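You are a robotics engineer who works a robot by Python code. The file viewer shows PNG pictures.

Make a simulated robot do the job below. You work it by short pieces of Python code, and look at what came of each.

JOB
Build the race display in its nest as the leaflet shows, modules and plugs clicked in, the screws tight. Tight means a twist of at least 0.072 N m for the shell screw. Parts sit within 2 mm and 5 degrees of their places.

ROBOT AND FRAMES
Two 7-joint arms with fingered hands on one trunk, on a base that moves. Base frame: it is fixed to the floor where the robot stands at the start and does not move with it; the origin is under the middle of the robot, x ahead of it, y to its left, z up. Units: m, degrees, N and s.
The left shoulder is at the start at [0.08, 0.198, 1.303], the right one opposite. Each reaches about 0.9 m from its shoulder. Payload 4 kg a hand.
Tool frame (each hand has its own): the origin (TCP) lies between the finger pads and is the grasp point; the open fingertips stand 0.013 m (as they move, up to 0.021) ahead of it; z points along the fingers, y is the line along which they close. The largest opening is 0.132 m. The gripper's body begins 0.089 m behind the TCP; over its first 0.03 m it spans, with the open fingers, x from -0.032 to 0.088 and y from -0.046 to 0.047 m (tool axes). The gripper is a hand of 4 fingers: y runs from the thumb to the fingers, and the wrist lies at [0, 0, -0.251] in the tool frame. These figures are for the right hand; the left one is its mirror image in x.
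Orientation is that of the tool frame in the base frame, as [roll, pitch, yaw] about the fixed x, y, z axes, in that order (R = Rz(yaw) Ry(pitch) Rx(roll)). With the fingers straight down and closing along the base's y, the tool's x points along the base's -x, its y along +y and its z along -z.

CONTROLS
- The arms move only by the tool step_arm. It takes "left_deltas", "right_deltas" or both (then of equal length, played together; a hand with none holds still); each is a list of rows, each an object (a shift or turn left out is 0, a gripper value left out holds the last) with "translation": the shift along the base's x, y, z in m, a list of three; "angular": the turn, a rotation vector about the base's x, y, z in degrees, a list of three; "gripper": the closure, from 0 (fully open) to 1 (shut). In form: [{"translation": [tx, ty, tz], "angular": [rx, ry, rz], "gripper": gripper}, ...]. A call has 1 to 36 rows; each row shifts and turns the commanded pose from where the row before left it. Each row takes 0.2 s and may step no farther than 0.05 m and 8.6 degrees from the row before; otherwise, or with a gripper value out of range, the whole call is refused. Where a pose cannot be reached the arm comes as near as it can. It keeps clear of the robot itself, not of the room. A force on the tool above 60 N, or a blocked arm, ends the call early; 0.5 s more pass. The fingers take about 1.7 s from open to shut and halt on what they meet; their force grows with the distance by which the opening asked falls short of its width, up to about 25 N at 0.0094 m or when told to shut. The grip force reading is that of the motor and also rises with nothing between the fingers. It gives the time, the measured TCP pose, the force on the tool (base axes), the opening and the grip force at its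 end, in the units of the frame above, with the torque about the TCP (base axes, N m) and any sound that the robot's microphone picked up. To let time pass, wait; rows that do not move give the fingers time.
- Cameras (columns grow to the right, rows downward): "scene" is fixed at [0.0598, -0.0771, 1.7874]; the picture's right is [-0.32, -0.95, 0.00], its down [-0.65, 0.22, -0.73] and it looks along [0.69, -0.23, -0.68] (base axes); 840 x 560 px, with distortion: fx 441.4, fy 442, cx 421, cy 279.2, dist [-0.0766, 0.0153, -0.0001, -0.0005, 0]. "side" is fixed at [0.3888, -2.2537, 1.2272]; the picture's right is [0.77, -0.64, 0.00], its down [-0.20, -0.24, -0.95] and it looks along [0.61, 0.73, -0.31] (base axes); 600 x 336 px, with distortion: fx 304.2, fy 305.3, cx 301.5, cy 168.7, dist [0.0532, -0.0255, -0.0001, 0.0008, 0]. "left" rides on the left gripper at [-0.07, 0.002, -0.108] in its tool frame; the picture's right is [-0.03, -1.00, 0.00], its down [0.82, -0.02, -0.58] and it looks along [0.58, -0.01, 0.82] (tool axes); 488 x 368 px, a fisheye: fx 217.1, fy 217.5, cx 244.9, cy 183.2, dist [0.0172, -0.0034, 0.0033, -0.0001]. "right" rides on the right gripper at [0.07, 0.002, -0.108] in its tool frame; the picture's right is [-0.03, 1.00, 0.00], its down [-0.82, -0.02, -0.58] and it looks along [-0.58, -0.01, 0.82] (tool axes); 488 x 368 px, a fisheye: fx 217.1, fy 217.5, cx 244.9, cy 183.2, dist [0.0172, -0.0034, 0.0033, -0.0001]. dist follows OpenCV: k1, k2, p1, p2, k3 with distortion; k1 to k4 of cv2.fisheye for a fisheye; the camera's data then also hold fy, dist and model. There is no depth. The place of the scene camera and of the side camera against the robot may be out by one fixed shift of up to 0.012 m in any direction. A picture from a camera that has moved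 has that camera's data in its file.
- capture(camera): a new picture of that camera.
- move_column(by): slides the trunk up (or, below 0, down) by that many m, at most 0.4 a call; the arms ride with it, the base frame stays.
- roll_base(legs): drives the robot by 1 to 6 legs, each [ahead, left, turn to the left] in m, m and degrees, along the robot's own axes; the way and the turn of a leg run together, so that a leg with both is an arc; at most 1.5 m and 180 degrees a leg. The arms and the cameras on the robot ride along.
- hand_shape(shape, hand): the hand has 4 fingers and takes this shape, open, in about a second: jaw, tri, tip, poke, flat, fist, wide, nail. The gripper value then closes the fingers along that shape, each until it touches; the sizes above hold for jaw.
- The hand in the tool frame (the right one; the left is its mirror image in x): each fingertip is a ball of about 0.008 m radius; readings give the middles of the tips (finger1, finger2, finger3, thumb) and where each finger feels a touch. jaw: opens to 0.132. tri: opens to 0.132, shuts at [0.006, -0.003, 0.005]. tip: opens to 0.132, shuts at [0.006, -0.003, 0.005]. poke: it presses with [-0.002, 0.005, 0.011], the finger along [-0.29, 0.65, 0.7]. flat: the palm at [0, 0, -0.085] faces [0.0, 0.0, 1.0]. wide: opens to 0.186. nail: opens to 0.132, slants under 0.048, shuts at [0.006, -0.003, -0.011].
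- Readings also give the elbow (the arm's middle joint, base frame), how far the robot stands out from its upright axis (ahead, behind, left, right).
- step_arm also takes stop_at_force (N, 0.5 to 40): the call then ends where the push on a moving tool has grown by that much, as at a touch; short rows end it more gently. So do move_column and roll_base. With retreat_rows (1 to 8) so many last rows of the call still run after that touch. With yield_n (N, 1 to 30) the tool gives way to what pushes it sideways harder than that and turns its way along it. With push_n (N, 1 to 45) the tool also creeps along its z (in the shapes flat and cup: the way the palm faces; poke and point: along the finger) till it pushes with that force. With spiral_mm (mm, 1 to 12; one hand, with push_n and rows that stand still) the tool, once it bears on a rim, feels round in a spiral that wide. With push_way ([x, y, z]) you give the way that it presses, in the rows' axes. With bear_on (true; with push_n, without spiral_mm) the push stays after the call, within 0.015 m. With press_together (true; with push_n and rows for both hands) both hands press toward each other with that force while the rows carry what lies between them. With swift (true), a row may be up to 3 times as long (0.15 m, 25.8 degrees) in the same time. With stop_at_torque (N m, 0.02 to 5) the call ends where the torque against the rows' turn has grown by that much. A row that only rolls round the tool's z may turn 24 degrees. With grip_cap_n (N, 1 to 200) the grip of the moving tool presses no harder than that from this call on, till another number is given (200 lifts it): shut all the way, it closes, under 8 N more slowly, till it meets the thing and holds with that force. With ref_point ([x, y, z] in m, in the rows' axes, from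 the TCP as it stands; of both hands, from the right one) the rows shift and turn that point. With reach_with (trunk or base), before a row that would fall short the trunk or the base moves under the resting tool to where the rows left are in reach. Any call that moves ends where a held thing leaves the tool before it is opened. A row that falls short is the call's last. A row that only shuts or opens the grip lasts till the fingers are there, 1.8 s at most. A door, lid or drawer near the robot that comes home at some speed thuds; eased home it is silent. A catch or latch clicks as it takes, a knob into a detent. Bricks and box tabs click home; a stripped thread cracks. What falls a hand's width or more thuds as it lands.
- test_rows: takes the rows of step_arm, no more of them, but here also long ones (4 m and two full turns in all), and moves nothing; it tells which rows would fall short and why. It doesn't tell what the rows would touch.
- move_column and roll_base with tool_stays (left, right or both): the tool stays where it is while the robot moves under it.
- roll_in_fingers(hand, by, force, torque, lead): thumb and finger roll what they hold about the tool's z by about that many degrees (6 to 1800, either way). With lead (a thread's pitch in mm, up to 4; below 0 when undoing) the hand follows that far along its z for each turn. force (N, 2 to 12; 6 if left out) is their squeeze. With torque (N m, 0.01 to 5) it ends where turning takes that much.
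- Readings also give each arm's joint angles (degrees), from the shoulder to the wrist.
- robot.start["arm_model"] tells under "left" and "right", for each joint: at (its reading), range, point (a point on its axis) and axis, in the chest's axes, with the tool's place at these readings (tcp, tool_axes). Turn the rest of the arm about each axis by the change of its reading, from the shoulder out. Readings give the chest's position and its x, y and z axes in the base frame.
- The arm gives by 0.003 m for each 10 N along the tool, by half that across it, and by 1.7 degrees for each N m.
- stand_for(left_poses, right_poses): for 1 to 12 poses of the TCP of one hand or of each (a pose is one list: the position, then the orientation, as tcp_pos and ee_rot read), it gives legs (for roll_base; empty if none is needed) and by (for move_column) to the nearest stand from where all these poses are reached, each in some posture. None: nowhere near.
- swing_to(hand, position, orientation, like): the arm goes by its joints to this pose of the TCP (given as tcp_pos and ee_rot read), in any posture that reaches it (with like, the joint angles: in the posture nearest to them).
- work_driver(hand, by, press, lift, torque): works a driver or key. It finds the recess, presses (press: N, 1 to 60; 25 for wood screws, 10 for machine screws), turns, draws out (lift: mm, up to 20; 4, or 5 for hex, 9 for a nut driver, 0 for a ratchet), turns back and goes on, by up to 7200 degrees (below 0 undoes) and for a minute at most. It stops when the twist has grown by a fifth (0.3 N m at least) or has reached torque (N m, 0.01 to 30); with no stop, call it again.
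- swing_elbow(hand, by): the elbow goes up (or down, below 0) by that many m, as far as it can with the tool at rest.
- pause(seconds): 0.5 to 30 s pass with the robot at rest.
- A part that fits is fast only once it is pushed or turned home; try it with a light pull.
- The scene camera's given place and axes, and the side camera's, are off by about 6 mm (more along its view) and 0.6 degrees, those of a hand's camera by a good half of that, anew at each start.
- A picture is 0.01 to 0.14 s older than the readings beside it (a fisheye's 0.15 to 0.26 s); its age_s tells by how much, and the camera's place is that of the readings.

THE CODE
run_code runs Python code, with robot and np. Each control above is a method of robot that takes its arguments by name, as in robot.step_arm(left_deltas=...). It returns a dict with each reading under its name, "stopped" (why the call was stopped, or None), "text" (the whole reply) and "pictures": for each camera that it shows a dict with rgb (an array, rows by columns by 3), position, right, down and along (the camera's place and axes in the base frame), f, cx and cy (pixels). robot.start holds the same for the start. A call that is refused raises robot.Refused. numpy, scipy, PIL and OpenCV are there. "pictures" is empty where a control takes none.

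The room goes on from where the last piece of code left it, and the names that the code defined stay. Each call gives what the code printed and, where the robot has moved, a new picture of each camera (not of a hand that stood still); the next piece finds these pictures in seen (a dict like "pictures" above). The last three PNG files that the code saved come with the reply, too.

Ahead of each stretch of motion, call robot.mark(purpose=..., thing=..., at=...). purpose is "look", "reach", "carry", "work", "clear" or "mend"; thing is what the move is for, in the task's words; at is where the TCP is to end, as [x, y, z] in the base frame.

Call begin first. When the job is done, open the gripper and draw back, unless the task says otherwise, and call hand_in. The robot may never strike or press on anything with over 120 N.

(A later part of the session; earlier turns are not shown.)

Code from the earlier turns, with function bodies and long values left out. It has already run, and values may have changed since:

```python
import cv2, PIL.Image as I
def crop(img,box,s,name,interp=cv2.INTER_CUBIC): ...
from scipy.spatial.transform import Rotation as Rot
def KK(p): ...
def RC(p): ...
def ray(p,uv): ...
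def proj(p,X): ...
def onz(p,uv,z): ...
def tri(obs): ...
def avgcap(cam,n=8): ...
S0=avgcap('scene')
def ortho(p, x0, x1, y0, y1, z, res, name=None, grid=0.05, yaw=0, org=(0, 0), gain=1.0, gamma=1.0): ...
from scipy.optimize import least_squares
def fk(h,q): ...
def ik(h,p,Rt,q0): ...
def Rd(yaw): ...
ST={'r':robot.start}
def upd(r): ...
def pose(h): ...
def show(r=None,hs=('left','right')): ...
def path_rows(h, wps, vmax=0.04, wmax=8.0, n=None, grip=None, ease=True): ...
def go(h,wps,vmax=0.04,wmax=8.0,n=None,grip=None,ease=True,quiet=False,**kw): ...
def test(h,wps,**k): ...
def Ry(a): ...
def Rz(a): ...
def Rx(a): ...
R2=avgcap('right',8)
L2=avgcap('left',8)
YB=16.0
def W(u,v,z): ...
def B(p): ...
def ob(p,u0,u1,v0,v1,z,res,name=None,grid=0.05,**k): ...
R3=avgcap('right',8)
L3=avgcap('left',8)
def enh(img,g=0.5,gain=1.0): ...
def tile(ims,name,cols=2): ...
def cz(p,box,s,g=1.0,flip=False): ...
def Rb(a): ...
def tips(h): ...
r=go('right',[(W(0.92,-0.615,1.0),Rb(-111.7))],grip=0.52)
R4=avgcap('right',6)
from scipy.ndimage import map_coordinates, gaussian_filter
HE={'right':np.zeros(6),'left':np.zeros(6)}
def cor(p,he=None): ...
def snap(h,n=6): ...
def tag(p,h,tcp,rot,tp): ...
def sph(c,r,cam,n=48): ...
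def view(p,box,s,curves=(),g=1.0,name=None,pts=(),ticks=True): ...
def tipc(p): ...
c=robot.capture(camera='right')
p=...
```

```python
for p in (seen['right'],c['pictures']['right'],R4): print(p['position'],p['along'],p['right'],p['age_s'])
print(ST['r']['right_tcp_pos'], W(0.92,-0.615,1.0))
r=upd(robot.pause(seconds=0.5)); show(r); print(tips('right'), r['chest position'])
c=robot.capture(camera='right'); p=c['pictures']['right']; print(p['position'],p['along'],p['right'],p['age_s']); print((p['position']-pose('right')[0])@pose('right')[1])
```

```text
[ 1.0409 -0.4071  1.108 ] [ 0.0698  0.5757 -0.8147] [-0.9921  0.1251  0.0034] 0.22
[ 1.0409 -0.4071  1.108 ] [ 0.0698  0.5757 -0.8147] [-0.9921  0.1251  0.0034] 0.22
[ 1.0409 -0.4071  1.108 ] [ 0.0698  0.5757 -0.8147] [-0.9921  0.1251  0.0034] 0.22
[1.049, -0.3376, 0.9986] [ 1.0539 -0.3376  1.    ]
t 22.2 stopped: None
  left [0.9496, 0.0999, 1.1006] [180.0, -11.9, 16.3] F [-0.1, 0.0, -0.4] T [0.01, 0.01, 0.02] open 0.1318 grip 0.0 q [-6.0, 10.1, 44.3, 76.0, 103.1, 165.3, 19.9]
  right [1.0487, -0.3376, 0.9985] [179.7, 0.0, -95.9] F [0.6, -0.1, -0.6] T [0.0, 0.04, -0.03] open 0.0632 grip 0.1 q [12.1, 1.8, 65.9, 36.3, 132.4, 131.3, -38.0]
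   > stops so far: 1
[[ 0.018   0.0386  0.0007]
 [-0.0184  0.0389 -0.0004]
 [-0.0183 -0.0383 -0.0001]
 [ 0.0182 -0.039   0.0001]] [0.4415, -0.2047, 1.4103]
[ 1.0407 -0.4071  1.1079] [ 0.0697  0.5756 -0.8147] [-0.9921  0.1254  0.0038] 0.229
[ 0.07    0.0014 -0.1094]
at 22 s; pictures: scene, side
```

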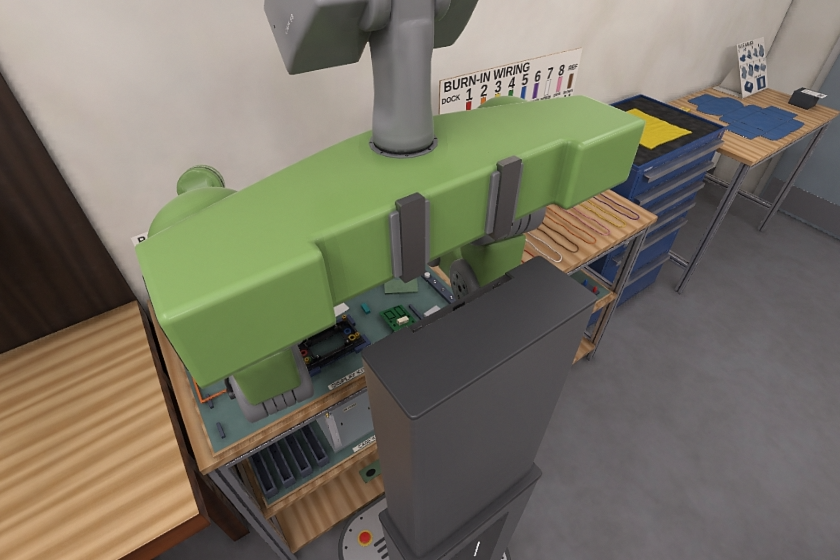

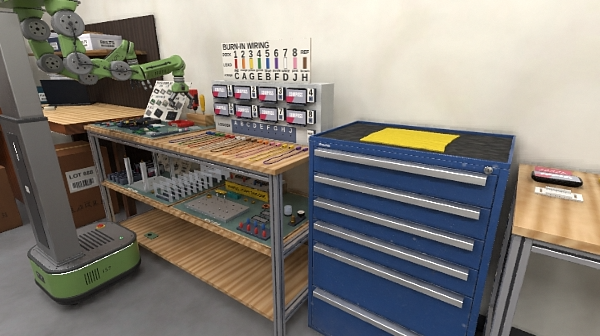

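```python
def samp(img,pts):
    pts=np.asarray(pts); return np.stack([map_coordinates(img[...,c],[pts[...,1],pts[...,0]],order=3,mode='nearest') for c in range(3)],-1)
def edges(p,uv,nr,w=3.0,minG=6.0,col=None):
    # search strongest colour step along normals; col: optional weight vector giving signed step (outward)
    if 'sm' not in p: p['sm']=gaussian_filter(p['f32'],(0.5,0.5,0))
    t=np.arange(-w-0.5,w+0.51,0.125); S=samp(p['sm'],uv[:,None,:]+t[None,:,None]*nr[:,None,:])
    G=(S[:,8:]-S[:,:-8]); tt=t[4:-4]
    g=np.linalg.norm(G,axis=2) if col is None else G@np.array(col,float)
    i=np.argmax(g,1); gm=g[np.arange(len(i)),i]; ok=(i>0)&(i<g.shape[1]-1)&(gm>minG)
    ok&=(uv[:,0]>3)&(uv[:,0]<484)&(uv[:,1]>3)&(uv[:,1]<364)
    ii=np.clip(i,1,g.shape[1]-2); a,b,c=[g[np.arange(len(i)),ii+k] for k in (-1,0,1)]
    off=tt[ii]+0.125*0.5*(a-c)/np.where(np.abs(a-2*b+c)<1e-9,-1e-9,a-2*b+c)
    return uv+np.clip(off,-w,w)[:,None]*nr,ok
def arcpts(p,c,r,a0,a1,w=3):
    c=np.array(c,float)
    for it in range(3):
        a=np.radians(np.linspace(a0,a1,30)); nr=np.c_[np.cos(a),np.sin(a)]
        e,ok=edges(p,c+r*nr,nr,w,col=[.58,.58,.58]); e=e[ok]
        s=least_squares(lambda x:np.linalg.norm(e-x[:2],axis=1)-x[2],[*c,r],loss='soft_l1',f_scale=0.2); c,r=s.x[:2],s.x[2]; w=1.5
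    return e,c,r
TA=[(R4,[0.018,-0.0387,0.0001],(168.5,141.5),12.5,-110,50),(R4,[0.018,0.0387,0.0001],(306,137.5),12.5,120,280),
    (R4,[-0.018,-0.0387,0.0001],(180,192.5),11,-100,50),(R4,[-0.018,0.0387,0.0001],(299.5,190),11,130,280),
    (R3,[0.018,-0.074,0.005],(123,141.5),11,-130,20),(R3,[0.018,0.074,0.005],(357,135),11,160,310),
    (R3,[-0.018,-0.074,0.005],(138,188),10,-130,20),(R3,[-0.018,0.074,0.005],(345,184),10,170,290)]
TE=[]
for p,t,c,r_,a0,a1 in TA:
    e,c2,r2=arcpts(p,c,r_,a0,a1); TE.append((np.array(t),e)); print(t,c2,r2,len(e))
# nominal camera in the tool frame
def nomcam(h):
    s=1 if h=='right' else -1
    R=Rot.from_euler('xyz',[-35.33,0.0,s*91.42],degrees=True).as_matrix()
    return np.array([s*0.070,0.002,-0.108]),R
def toolcam(h,he=None):
    t,R=nomcam(h); q={k:R4[k] for k in ('f','fy','cx','cy','dist','model')}; q['position']=t; q['right'],q['down'],q['along']=R.T; q['hand']=h
    return cor(q,he)
def tipres(he,r,TE,h='right',ext=0):
    q=toolcam(h,he); out=[]
    for t,e in TE:
        d=ray(q,e); v=t-q['position']; out.append((np.linalg.norm(np.cross(d,v),axis=1)-r)*1000)
    return np.concatenate(out)
s=least_squares(lambda x:np.r_[tipres(x[:6],x[6]*1e-3,TE),x[:3]/3.5*0.3,x[3:6]/0.35*0.3],[0,0,0,0,0,0,7.],loss='soft_l1',f_scale=0.3)
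print(s.x,np.std(s.fun)); rr=tipres(s.x[:6],s.x[6]*1e-3,TE); k=0
for t,e in TE: print(t,np.round(rr[k:k+len(e):4],2)); k+=len(e)
print(toolcam('right',s.x[:6])['position'])
tile([view(R4,(100,105,400,235),5,(),0.7,pts=np.vstack([e for t,e in TE[:4]])),view(R3,(90,105,390,235),5,(),0.7,pts=np.vstack([e for t,e in TE[4:]]))],'a.png',1)
```

```text
[0.018, -0.0387, 0.0001] [168.765  141.7696] 13.054758176140835 30
[0.018, 0.0387, 0.0001] [306.7083 138.3917] 13.656669690019271 30
[-0.018, -0.0387, 0.0001] [180.2616 193.1172] 11.471214399448106 30
[-0.018, 0.0387, 0.0001] [300.5249 191.0271] 12.395526551049855 30
[0.018, -0.074, 0.005] [122.7671 141.9682] 11.594728509206957 29
[0.018, 0.074, 0.005] [357.3572 135.9401] 12.258406757827954 30
[-0.018, -0.074, 0.005] [137.3055 188.9568] 11.038733908677107 30
[-0.018, 0.074, 0.005] [345.9795 185.6693] 11.582637297118316 30
[ 5.09    7.3479  0.8161  1.343  -0.5255 -0.1535  7.5762] 0.42043617104570613
[ 0.018  -0.0387  0.0001] [ 0.13  0.01 -0.49 -0.52 -0.6  -0.65 -0.31 -0.26]
[0.018  0.0387 0.0001] [ 0.12 -0.2  -0.46 -0.39 -0.58 -0.59 -0.38  0.07]
[-0.018  -0.0387  0.0001] [-0.51 -0.66 -0.91 -0.58 -0.24  0.02 -0.11  0.37]
[-0.018   0.0387  0.0001] [ 0.27  0.1  -0.29 -0.51 -0.48 -0.76 -0.35  0.06]
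[ 0.018 -0.074  0.005] [0.41 0.46 0.25 0.28 0.19 0.09 0.19 0.11]
[0.018 0.074 0.005] [0.19 0.11 0.31 0.26 0.27 0.23 0.68 0.59]
[-0.018 -0.074  0.005] [0.12 0.04 0.03 0.06 0.16 0.52 0.75 0.74]
[-0.018  0.074  0.005] [ 0.86  0.69  0.32  0.33  0.23  0.04 -0.26 -0.06]
[ 0.0634  0.0069 -0.1116]
at 22 s; pictures: a.png
```

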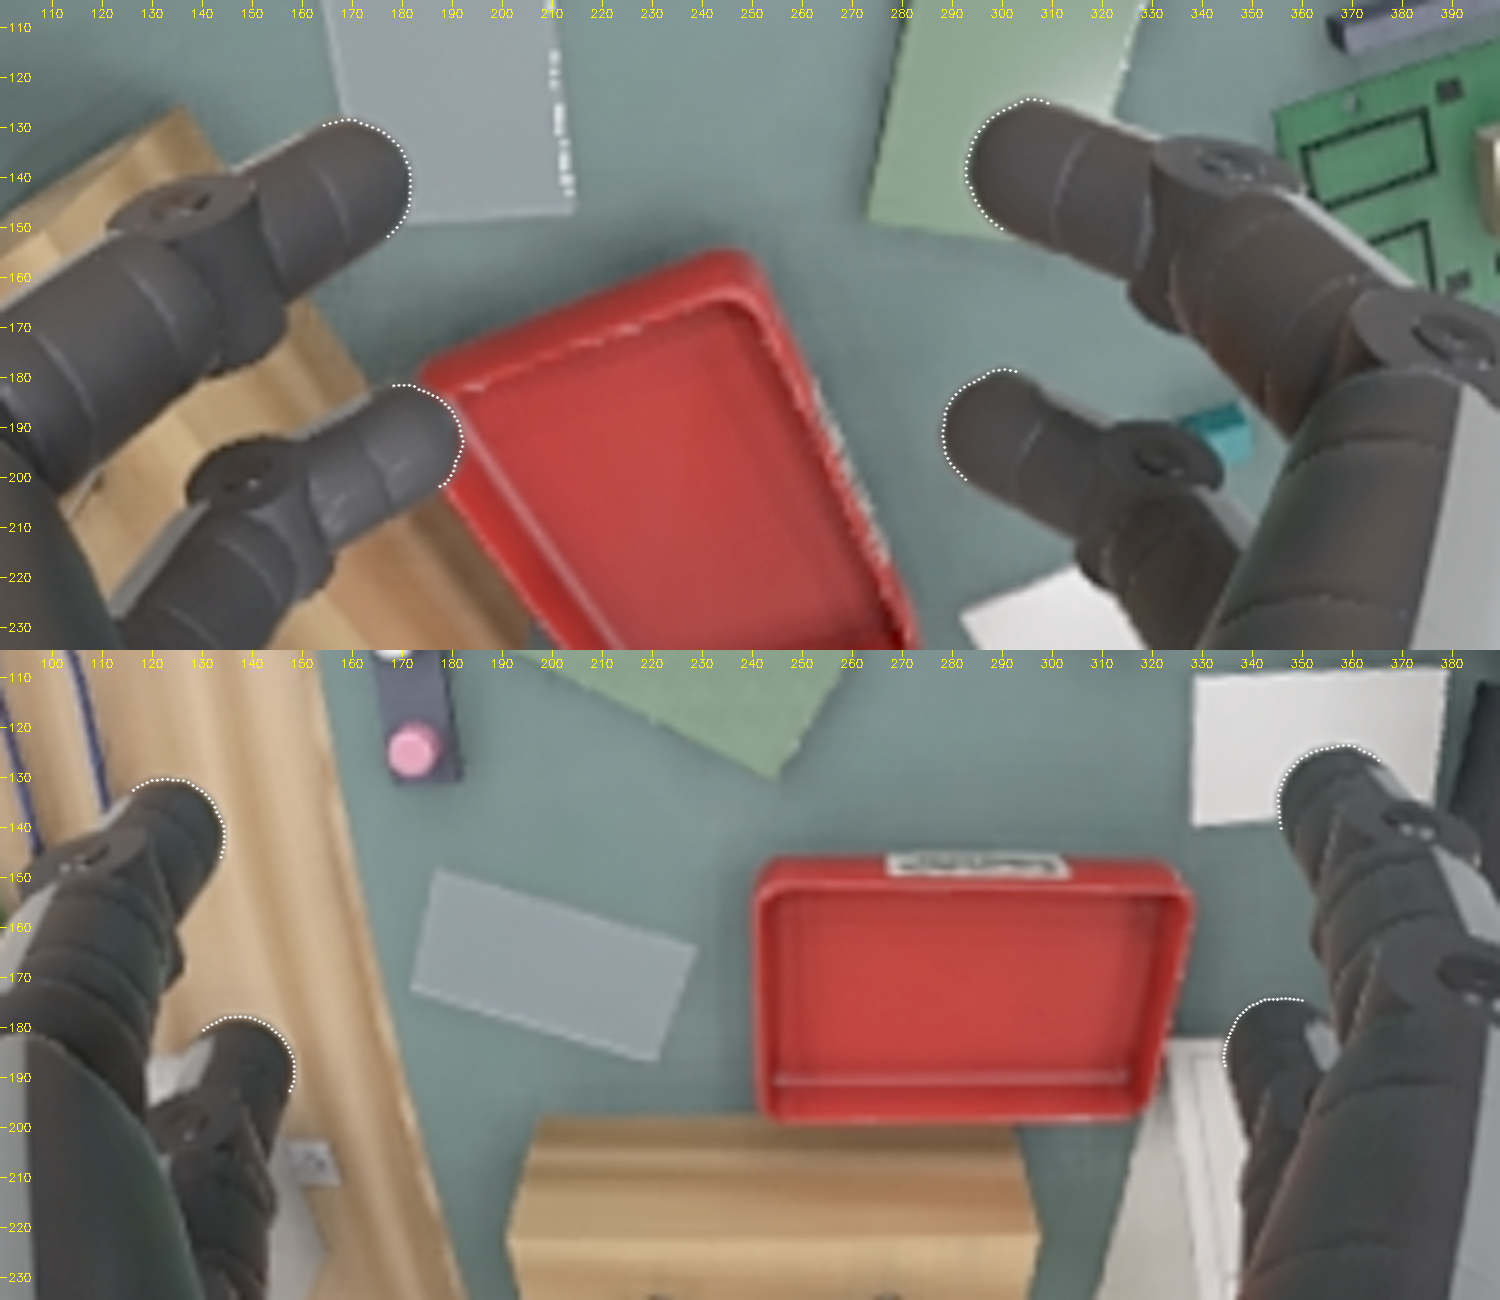

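```python
PAR={}; PRI={}; OBJ={}; OBS={}; PIC={}
def par(k,v,s=None,force=False):
    if k not in PAR or force:
        PAR[k]=float(v); PRI[k]=(float(v),s)
for h in ('right','left'):
    for i in range(6): par(f'he.{h}.{i}',0,3.5 if i<3 else 0.4)
def addpic(n,p,sp=0.7,sr=0.08):
    PIC[n]=p; p['name']=n
    for i in range(6): par(f'pic.{n}.{i}',0,sp if i<3 else sr,True)
    return p
def camof(n,Pm=None):
    Pm=Pm or PAR; p=PIC[n]; h=p['hand']
    q=cor(p,np.array([Pm[f'he.{h}.{i}'] for i in range(6)]))
    d=np.array([Pm[f'pic.{n}.{i}'] for i in range(6)]); Rr=Rot.from_rotvec(d[3:],degrees=True).as_matrix()
    q['position']=q['position']+d[:3]*1e-3
    q['right'],q['down'],q['along']=Rr@q['right'],Rr@q['down'],Rr@q['along']; q.pop('hand'); return q
def toolof(n,Pm=None):
    # tool pose that goes with picture n (from the camera's reading and the fitted noise)
    Pm=Pm or PAR; p=PIC[n]; t,Rn=nomcam(p['hand']); d=np.array([Pm[f'pic.{n}.{i}'] for i in range(6)])
    R=Rot.from_rotvec(d[3:],degrees=True).as_matrix()@RC(p)@Rn.T
    return p['position']+d[:3]*1e-3-R@t,R
RB=Rz(YB)
def frame(Pm,n):
    R=Rz(YB+Pm.get(n+'.a',0))@Rot.from_rotvec([Pm.get(n+'.rx',0),Pm.get(n+'.ry',0),0],degrees=True).as_matrix()
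    return RB@np.array([Pm[n+'.u'],Pm[n+'.v'],Pm[n+'.z']])*1e-3,R
def seg(a,b,n=16,m=0.08): t=np.linspace(m,1-m,n)[:,None]; return np.array(a)*(1-t)+np.array(b)*t
def circ(c,r,n=24): t=np.linspace(0,2*np.pi,n,endpoint=False); return np.array(c)+r*np.c_[np.cos(t),np.sin(t),0*t]
def rectc(cx,cy,z,L,Wd,pre='',n=16):
    a,b=L/2,Wd/2; C=[(cx+a,cy-b,z),(cx+a,cy+b,z),(cx-a,cy+b,z),(cx-a,cy-b,z)]
    return {pre+k:seg(C[i],C[(i+1)%4],n if i%2 else max(n*2//3,4)) for i,k in enumerate(['+x','+y','-x','-y'])}
def obj(n,fn,**ps):
    OBJ[n]=fn
    for k,v in ps.items():
        if isinstance(v,tuple): par(n+'.'+k,v[0],v[1],True)
        else: par(n+'.'+k,v,50,True)
def curves(n,Pm=None):
    Pm=Pm or PAR; o,R=frame(Pm,n); return {k:o+(c*1e-3)@R.T for k,c in OBJ[n](Pm,n).items()}
f_rect=lambda Pm,n: rectc(0,0,0,Pm[n+'.L'],Pm[n+'.W'])
f_circ=lambda Pm,n: {'c':circ((0,0,0),Pm[n+'.r'])}
def meas(pn,on,keys=None,w=3,col=None,minG=6,mask=None):
    q=camof(pn); p=PIC[pn]; C=curves(on)
    for k in (keys or C):
        sel=None
        if isinstance(k,tuple): k,sel=k
        uv=proj(q,C[k]); closed=np.linalg.norm(C[k][0]-C[k][-1])<1.5*np.linalg.norm(C[k][0]-C[k][1]) and len(uv)>6
        tg=(np.roll(uv,-1,0)-np.roll(uv,1,0)) if closed else np.gradient(uv,axis=0)
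        nr=np.c_[-tg[:,1],tg[:,0]]; nr/=np.linalg.norm(nr,axis=1)[:,None]   # outward for ccw seen from above
        e,ok=edges(p,uv,nr,w,minG,col)
        if sel is not None:
            m=np.zeros(len(uv),bool); m[sel]=True; ok&=m
        if mask is not None: ok&=mask(uv)
        if 'fm' in p: ok&=~p['fm'][np.clip(uv[:,1].round().astype(int),0,367),np.clip(uv[:,0].round().astype(int),0,487)]
        if ok.any(): OBS[(pn,on,k)]=(np.where(ok)[0],e[ok],nr[ok])
        else: OBS.pop((pn,on,k),None)
EXTRA={}
def solve(free,pics=None,objs=None,verbose=True,sig=0.5,extra=True):
    keys=[k for k in PAR if any(k==f or k.startswith(f+'.') for f in free) and PRI[k][1]]
    ob_=[(k,v) for k,v in OBS.items() if (pics is None or k[0] in pics) and (objs is None or k[1] in objs)]
    m0=np.array([PRI[k][0] for k in keys]); s0=np.array([PRI[k][1] for k in keys])
    def res(x,split=False):
        Pm=dict(PAR); Pm.update(zip(keys,x)); cs={}; cv={}; out=[]
        for (pn,on,k),(i,e,nr) in ob_:
            if pn not in cs: cs[pn]=camof(pn,Pm)
            if on not in cv: cv[on]=curves(on,Pm)
            out.append(np.sum((proj(cs[pn],cv[on][k][i])-e)*nr,1))
        if split: return out
        o=np.concatenate(out)/sig; o=np.sign(o)*np.sqrt(np.log1p(o*o))*0.6
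        ex=[f(Pm) for f in EXTRA.values()] if extra else []
        return np.concatenate([o,(x-m0)/s0]+ex)
    s=least_squares(res,[PAR[k] for k in keys],x_scale='jac',max_nfev=40,diff_step=None)
    PAR.update(zip(keys,s.x)); sd=np.sqrt(np.diag(np.linalg.pinv(s.jac.T@s.jac)))
    for h in HE: HE[h]=np.array([PAR[f'he.{h}.{i}'] for i in range(6)])
    if verbose:
        g={}
        for k,v,e in zip(keys,s.x,sd): a,b=k.rsplit('.',1); g.setdefault(a,[]).append(f'{b}={v:.2f}({e:.2f})')
        for a in g:
            if verbose==2 or not a.startswith('pic') or len(g)<12: print(a,' '.join(g[a]))
        rr=res(s.x,True); print('med|r|',np.round(np.median(np.abs(np.concatenate(rr))),2),'bad:',[(k,round(float(np.median(r)),1)) for (k,v),r in zip(ob_,rr) if abs(np.median(r))>0.6])
def vfit(pn,box,s,objs,g=0.8,name=None,dots=True):
    q=camof(pn); cs=[np.vstack(list(curves(o).values())) for o in objs]
    pts=[v[1] for k,v in OBS.items() if k[0]==pn and k[1] in objs] if dots else []
    return view(q,box,s,cs,g,name,np.vstack(pts) if pts else ())
def fingermask(p,thr=75):
    m=(p['f32'].max(2)<thr).astype(np.uint8); m=cv2.morphologyEx(m,cv2.MORPH_OPEN,np.ones((7,7),np.uint8)); p['fm']=cv2.dilate(m,np.ones((9,9),np.uint8))>0
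addpic('R3',R3); addpic('R4',R4); fingermask(R4,85); fingermask(R3,85)
for i,v in enumerate([3.5,3.5,0,0,0,0]): PAR[f'he.right.{i}']=v
obj('glass',f_rect,u=976,v=-642,z=858,a=-111.7,L=100,W=54)
obj('lcd',f_rect,u=853,v=-585,z=859,a=-120.6,L=100,W=54)
obj('pink',f_circ,u=884,v=-674,z=875,r=8); obj('white',f_circ,u=839,v=-674,z=875,r=8)
tile([vfit('R4',(140,0,440,170),4,['glass','lcd','pink','white']),vfit('R3',(130,0,430,200),4,['glass','lcd','pink','white'])],'a.png',1)
```

```text
at 22 s; pictures: a.png
```

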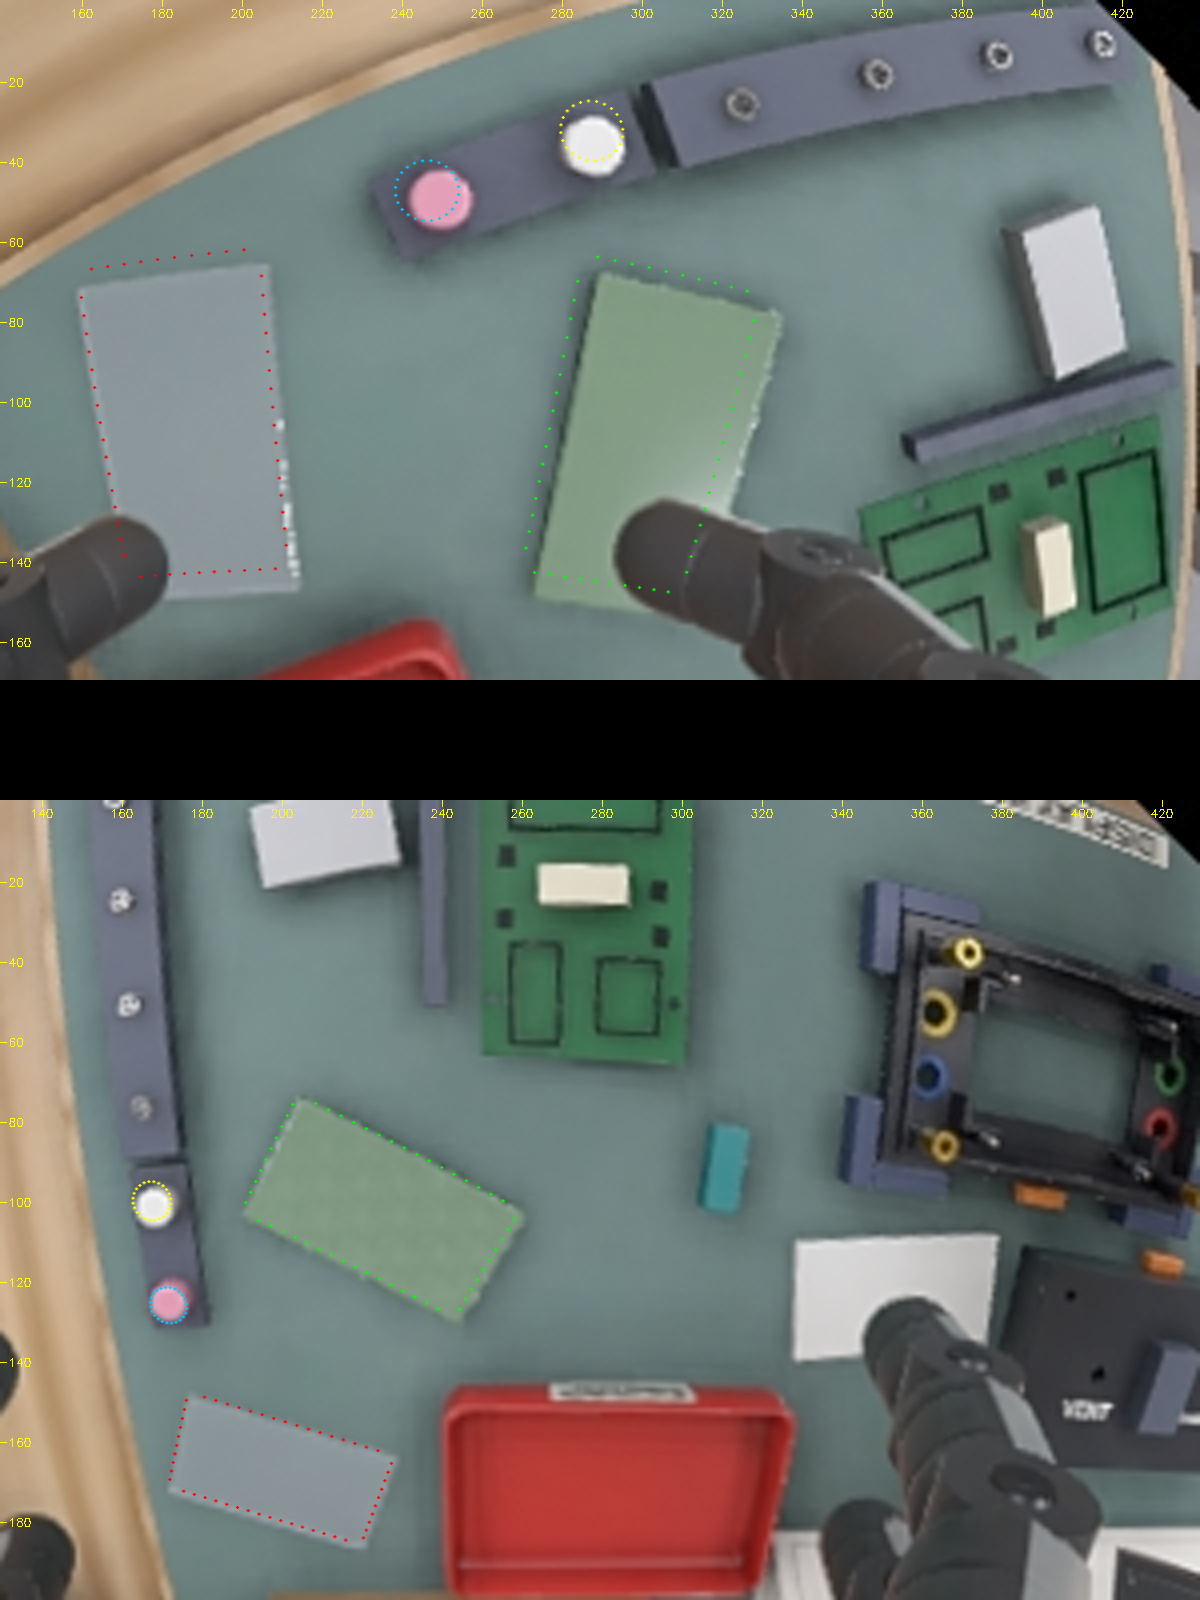

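```python
def lock(pn,on,keys=None,ws=(6,3,1.5),fr=('u','v','a'),keep=False,**k):
    sv={a:b for a,b in PAR.items() if a.startswith(on+'.')}
    for w in ws:
        meas(pn,on,keys,w,**k); solve([on+'.'+f for f in fr if on+'.'+f in PAR],[pn],[on],False,extra=False)
    meas(pn,on,keys,ws[-1],**k)
    if not keep: PAR.update(sv)
for pn in ('R3','R4'):
    lock(pn,'glass',fr=('u','v','a','L','W'),col=[-.6,-.4,-.7],minG=4); lock(pn,'lcd',fr=('u','v','a','L','W'),col=[-.6,-.8,0],minG=4)
    lock(pn,'pink',col=[-1,0,0],fr=('u','v','r')); lock(pn,'white',col=[-.6,-.6,-.6],fr=('u','v','r'))
solve(['he.right','pic.R3','pic.R4','glass','lcd','pink','white'],verbose=2)
print(toolcam('right')['position'])
par('tipr',7.6,1.0,True); par('tipe',0,3,True)
def tipx(Pm):
    he=np.array([Pm[f'he.right.{i}'] for i in range(6)]); out=[]
    T2=[(t+Pm['tipe']*1e-3*(np.array([0,-np.sign(t[1])*0.75,0.66]) if k<4 else np.array([0,-np.sign(t[1])*0.1,0.99])),e[::5]) for k,(t,e) in enumerate(TE)]
    return tipres(he,Pm['tipr']*1e-3,T2)/0.7
EXTRA['tipsR']=tipx
solve(['he.right','pic.R3','pic.R4','glass','lcd','pink','white','tipr','tipe'],verbose=False); print({k:round(v,2) for k,v in PAR.items()}); print(np.round(tipx(PAR)*0.7,1))
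print(toolcam('right')['position'])
```

```text
he.right 0=3.25(2.02) 1=1.88(2.92) 2=1.54(3.23) 3=-0.18(0.30) 4=0.19(0.33) 5=0.01(0.39)
pic.R3 0=0.15(0.69) 1=0.03(0.69) 2=0.21(0.68) 3=0.00(0.08) 4=-0.02(0.08) 5=0.01(0.08)
pic.R4 0=-0.14(0.69) 1=-0.03(0.69) 2=-0.22(0.68) 3=-0.01(0.08) 4=0.01(0.08) 5=-0.01(0.08)
glass u=972.10(1.69) v=-637.00(1.84) z=869.29(5.48) a=-111.19(0.57) L=98.33(1.57) W=54.42(0.95)
lcd u=852.31(1.42) v=-581.37(1.41) z=871.78(5.11) a=-120.52(0.55) L=98.13(1.37) W=53.04(0.79)
pink u=881.46(1.50) v=-670.21(2.20) z=880.37(5.26) r=7.43(0.22)
white u=841.21(1.73) v=-669.69(2.23) z=881.00(5.09) r=7.49(0.23)
med|r| 0.12 bad: []
[ 0.0675  0.0052 -0.1078]
{'he.right.0': np.float64(3.48), 'he.right.1': np.float64(4.29), 'he.right.2': np.float64(-0.15), 'he.right.3': np.float64(-0.01), 'he.right.4': np.float64(0.06), 'he.right.5': np.float64(-0.01), 'he.left.0': 0.0, 'he.left.1': 0.0, 'he.left.2': 0.0, 'he.left.3': 0.0, 'he.left.4': 0.0, 'he.left.5': 0.0, 'pic.R3.0': np.float64(0.31), 'pic.R3.1': np.float64(0.26), 'pic.R3.2': np.float64(0.25), 'pic.R3.3': np.float64(0.02), 'pic.R3.4': np.float64(-0.03), 'pic.R3.5': np.float64(0.02), 'pic.R4.0': np.float64(-0.3), 'pic.R4.1': np.float64(-0.26), 'pic.R4.2': np.float64(-0.26), 'pic.R4.3': np.float64(-0.02), 'pic.R4.4': np.float64(0.02), 'pic.R4.5': np.float64(-0.01), 'glass.u': np.float64(972.1), 'glass.v': np.float64(-637.21), 'glass.z': np.float64(872.14), 'glass.a': np.float64(-111.18), 'glass.L': np.float64(98.16), 'glass.W': np.float64(54.37), 'lcd.u': np.float64(852.52), 'lcd.v': np.float64(-581.58), 'lcd.z': np.float64(874.76), 'lcd.a': np.float64(-120.56), 'lcd.L': np.float64(97.98), 'lcd.W': np.float64(52.97), 'pink.u': np.float64(881.53), 'pink.v': np.float64(-670.24), 'pink.z': np.float64(883.62), 'pink.r':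 np.float64(7.41), 'white.u': np.float64(841.37), 'white.v': np.float64(-669.71), 'white.z': np.float64(884.28), 'white.r': np.float64(7.47), 'tipr': np.float64(8.2), 'tipe': np.float64(-1.3)}
[-0.2  0.1 -0.  -0.  -0.4 -0.5 -0.5 -0.2  0.3  0.3  0.1  0.2 -0.9 -1.  -0.5 -0.1  0.1 -0.1  0.1  0.2  0.  -0.1 -0.6 -0.4 -0.   0.3  0.7  0.6  0.4
  0.2 -0.2  0.2  0.5  0.5  0.4  0.5 -0.3 -0.   0.1  0.2  0.5  0.5  0.2  0.1 -0.2 -0.2 -0.3 -0.5]
[ 0.0665  0.0054 -0.1106]
at 22 s; pictures: none, as the robot has not moved
```

```python
EST={}; LOG=[]
def campose(h):
    p=robot.capture(camera=h)['pictures'][h]; t,Rn=nomcam(h); R=RC(p)@Rn.T; return p['position']-R@t,R
def rpose(h):
    r=ST['r']; return np.array(r[h+'_tcp_pos'],float), Rot.from_euler('xyz',r[h+'_ee_rot'],degrees=True).as_matrix()
def pose(h): return EST[h] if h in EST else rpose(h)
def eul(R):
    M=Rz(-YB)@R@Rx(180); e=Rot.from_matrix(M).as_euler('ZYX',degrees=True); return np.round(e,2)
def fmt(P): return f'{np.round(B(P[0])*1000,1)} {eul(P[1])}'
def go(h,wps,vmax=0.04,wmax=8.0,n=None,grip=None,ease=True,quiet=False,**kw):
    rows=path_rows(h,wps,vmax,wmax,n,grip,ease); p,R=pose(h)
    for w in rows: p=p+w['translation']; R=Rot.from_rotvec(w['angular'],degrees=True).as_matrix()@R
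    return run(h,rows,(p,R),quiet,**kw)
def run(h,rows,tgt=None,quiet=False,**kw):
    while rows:
        r=upd(robot.step_arm(**{h+'_deltas':rows[:36]},**kw)); rows=rows[36:]
        if r['stopped']: break
    c=campose(h); EST[h]=c; LOG.append((h,tgt,c,rpose(h),r['stopped']))
    if not quiet: rep(h,tgt)
    return r
def rep(h,tgt=None):
    r=ST['r']
    print(f"t={r['time']} {h} cam {fmt(EST[h])} | read {fmt(rpose(h))}"+(f" | aim {fmt(tgt)}" if tgt else ''))
    print('   F',np.round(B(r[h+'_contact_force']),1),'T',r[h+'_wrist_torque'],'open',r[h+'_opening'],'grip',r[h+'_grip_force'],'q',r[h+'_joint angles'])
    known=('time','left_','right_','trunk','robot x','stands','chest','stops so','left joints','right joints')
    for l in r['text'].split('\n'):
        if not l.startswith(known) or 'touch' in l or 'mean' in l: print('   >',l)
def M(u,v,z): return W(u*1e-3,v*1e-3,z*1e-3)
def pic(h,n,k=5,thr=85):
    p=addpic(n,snap(h,k)); fingermask(p,thr); return p
EST['right']=campose('right'); print(fmt(EST['right']))
go('right',[(M(972,-637,925),Rb(-111.2))],grip=0.52)
p=pic('right','R5')
lock('R5','glass',fr=('u','v','a','L','W'),col=[-.6,-.4,-.7],minG=4); lock('R5','lcd',fr=('u','v','a','L','W'),col=[-.6,-.8,0],minG=4)
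lock('R5','pink',col=[-1,0,0],fr=('u','v','r')); lock('R5','white',col=[-.6,-.6,-.6],fr=('u','v','r'))
solve(['he.right','pic','glass','lcd','pink','white','tipr','tipe'],verbose=False); 
def pp(*ns):
    for n in ns: print(n,{k[len(n)+1:]:round(float(v),2) for k,v in PAR.items() if k.startswith(n+'.')})
pp('he.right','pic.R3','pic.R4','pic.R5','glass','lcd','pink','white')
vfit('R5',(100,0,488,260),3.5,['glass','lcd','pink','white'],name='a.png');
```

```text
[ 915.7 -613.6 1000. ] [-111.78    0.11   -0.21]
t=23.5 right cam [ 974.7 -639.   924.2] [-111.32   -0.12   -0.13] | read [ 974.6 -637.7  922.6] [-111.2    0.    -0.2] | aim [ 972. -637.  925.] [-111.2    0.     0. ]
   F [-0.  -0.5  0.9] T [-0.01, -0.01, 0.04] open 0.0632 grip 0.1 q [13.3, 24.9, 37.1, 28.3, 144.6, 109.8, -27.3]
he.right {'0': 3.7, '1': 4.45, '2': -0.17, '3': 0.06, '4': -0.01, '5': -0.03}
pic.R3 {'0': 0.35, '1': 0.42, '2': 0.45, '3': 0.03, '4': -0.05, '5': 0.04}
pic.R4 {'0': 0.44, '1': -0.74, '2': -0.13, '3': -0.04, '4': -0.02, '5': -0.0}
pic.R5 {'0': -0.8, '1': 0.32, '2': -0.33, '3': -0.0, '4': 0.04, '5': -0.02}
glass {'u': 974.14, 'v': -637.76, 'z': 869.22, 'a': -111.27, 'L': 99.51, 'W': 54.97}
lcd {'u': 852.97, 'v': -581.93, 'z': 872.81, 'a': -120.57, 'L': 98.8, 'W': 53.3}
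pink {'u': 882.19, 'v': -671.16, 'z': 881.81, 'r': 7.43}
white {'u': 841.75, 'v': -670.65, 'z': 882.25, 'r': 7.53}
at 23 s; pictures: scene, right, side, a.png
```

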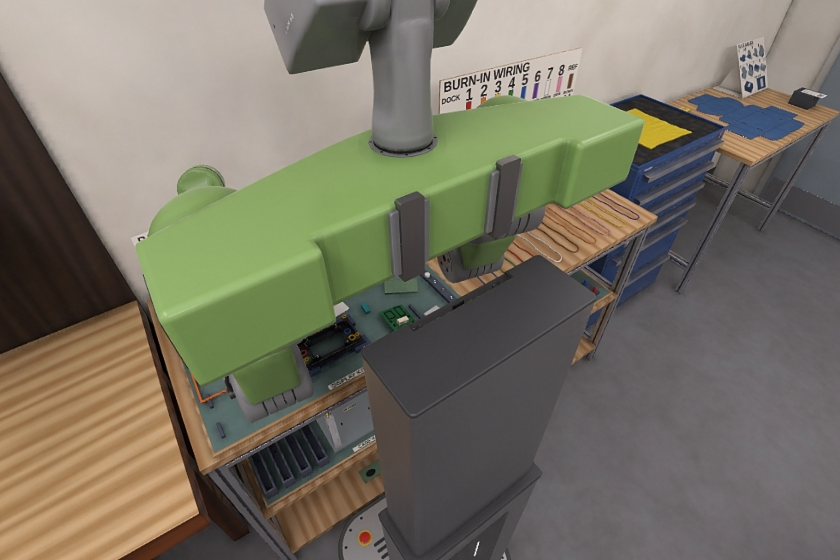

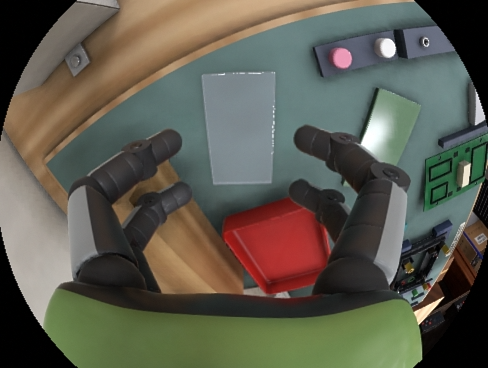

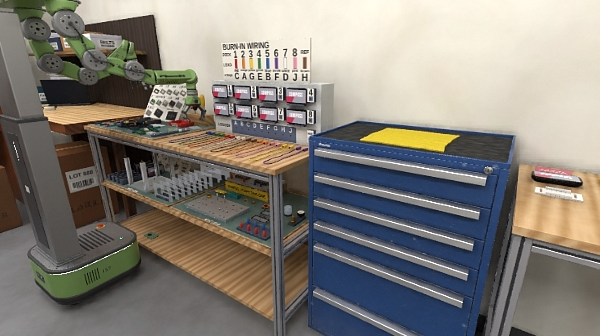

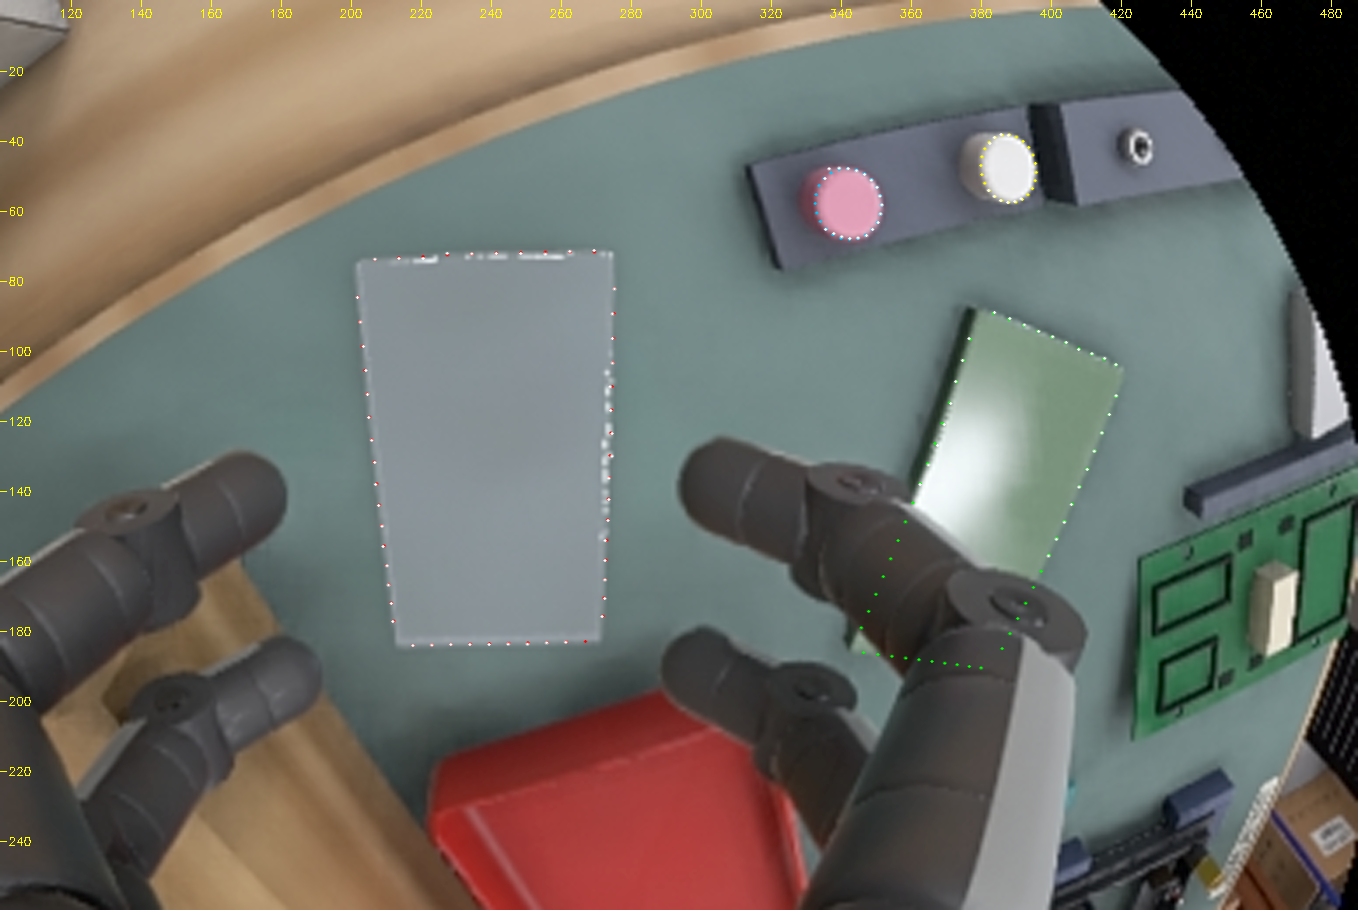

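```python
def onx(uv,x,h='right'):
    q=toolcam(h); d=ray(q,uv); t=(x-q['position'][0])/d[:,0]; return (q['position']+d*t[:,None])*1000
print('joints',onx([(136,145),(345,137.5),(390,172.5)],0.027))
print('outline',onx([(408,185),(406,230),(400,270),(69,195),(70,230),(77,270)],0.022))
view(R3,(180,180,320,300),6,name='a.png'); view(PIC['R5'],(40,120,260,310),5,name='b.png',g=0.7)
for pn,pts in (('R3',[(197.5,197.5)]),('R4',[(135.5,126.5)])): print(pn,B(onz(camof(pn),pts,0.868))*1000)
```

```text
joints [[ 27.     -48.9174 -20.7543]
 [ 27.      53.7608 -17.9226]
 [ 27.      60.7262 -49.7905]]
outline [[ 22.      71.7617 -51.5329]
 [ 22.      54.5643 -74.7895]
 [ 22.      44.4963 -87.982 ]
 [ 22.     -70.9887 -54.1253]
 [ 22.     -55.0148 -73.4417]
 [ 22.     -41.916  -87.8446]]
R3 [[1043.2006 -652.1385  868.    ]]
R4 [[1046.3952 -651.3866  868.    ]]
at 23 s; pictures: a.png, b.png
```

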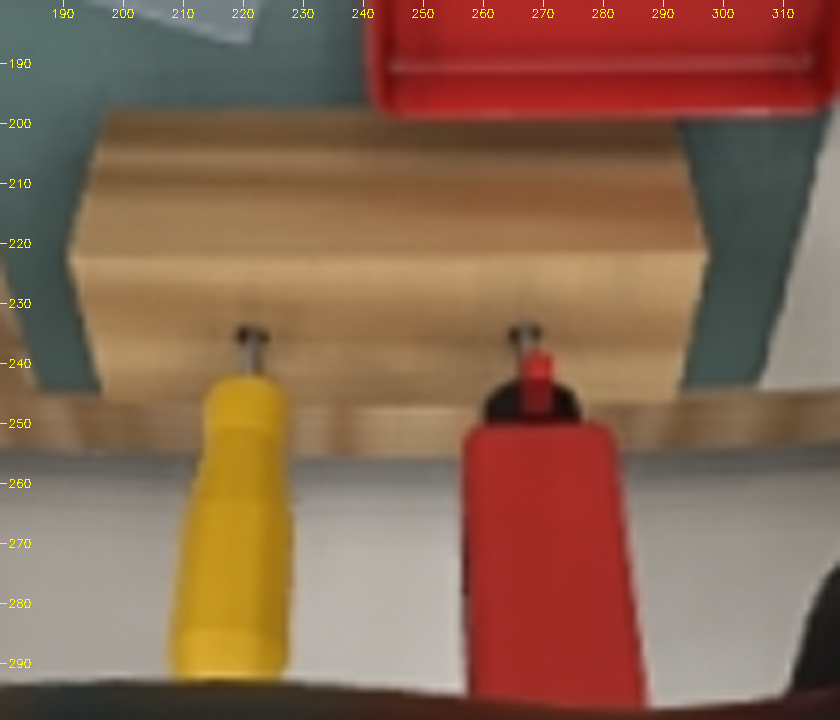

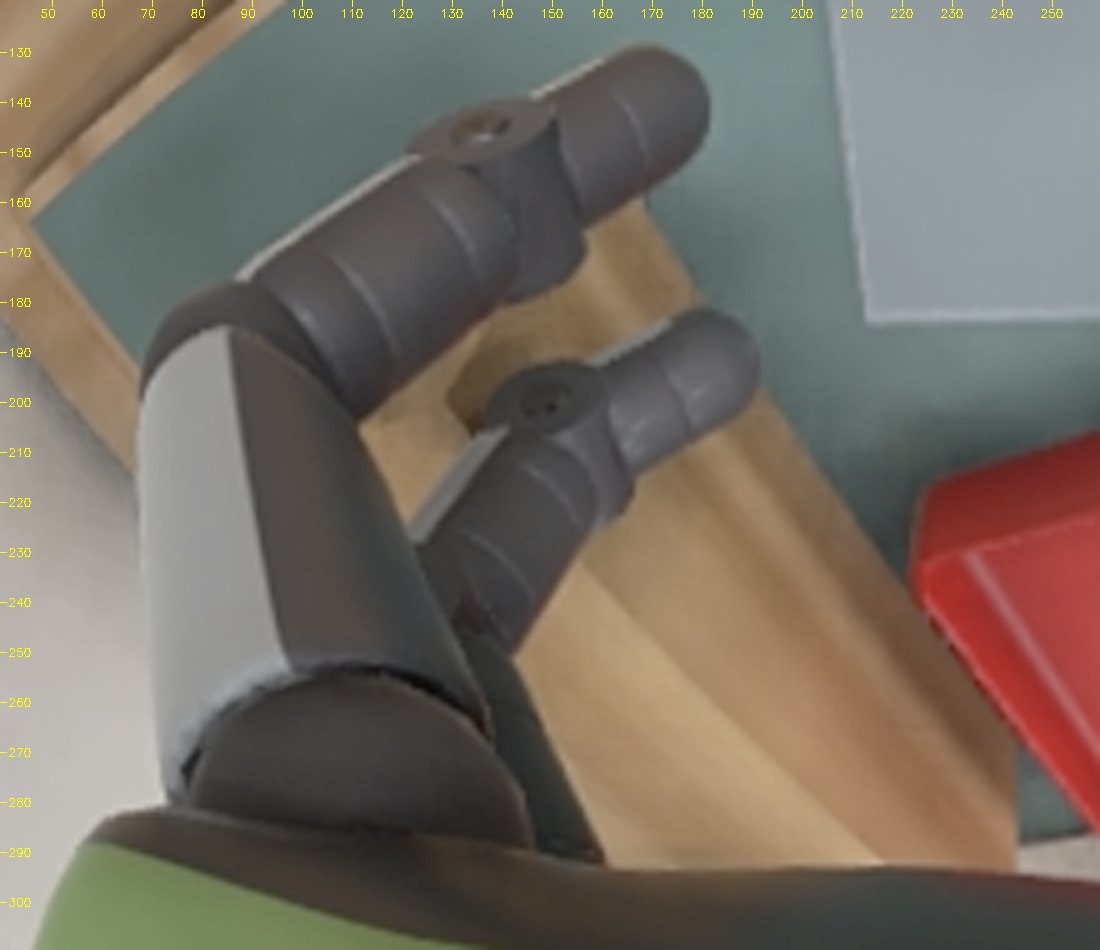

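```python
addpic('L2',L2,8,0.4); addpic('L3',L3)
for i,v in enumerate([0,0,0,0,0,0]): PAR[f'he.left.{i}']=v
def obp(pn,u0,u1,v0,v1,z,res,name=None,grid=20,**k): return ob(camof(pn),u0/1e3,u1/1e3,v0/1e3,v1/1e3,z/1e3,res/1e3,name,grid/1e3,**k)
tile([obp('R3',700,850,-410,-200,880,0.15,gamma=0.55),obp('L2',700,850,-410,-200,880,0.15,gamma=0.55)[:]],'a.png',1) if 0 else None
obp('R3',700,850,-410,-200,880,0.16,'a.png',gamma=0.55); obp('L2',700,850,-410,-200,880,0.16,'b.png',gamma=0.55)
view(S0,(280,305,380,385),12,g=0.55,name='c.png');
```

```text
at 23 s; pictures: a.png, b.png, c.png
```

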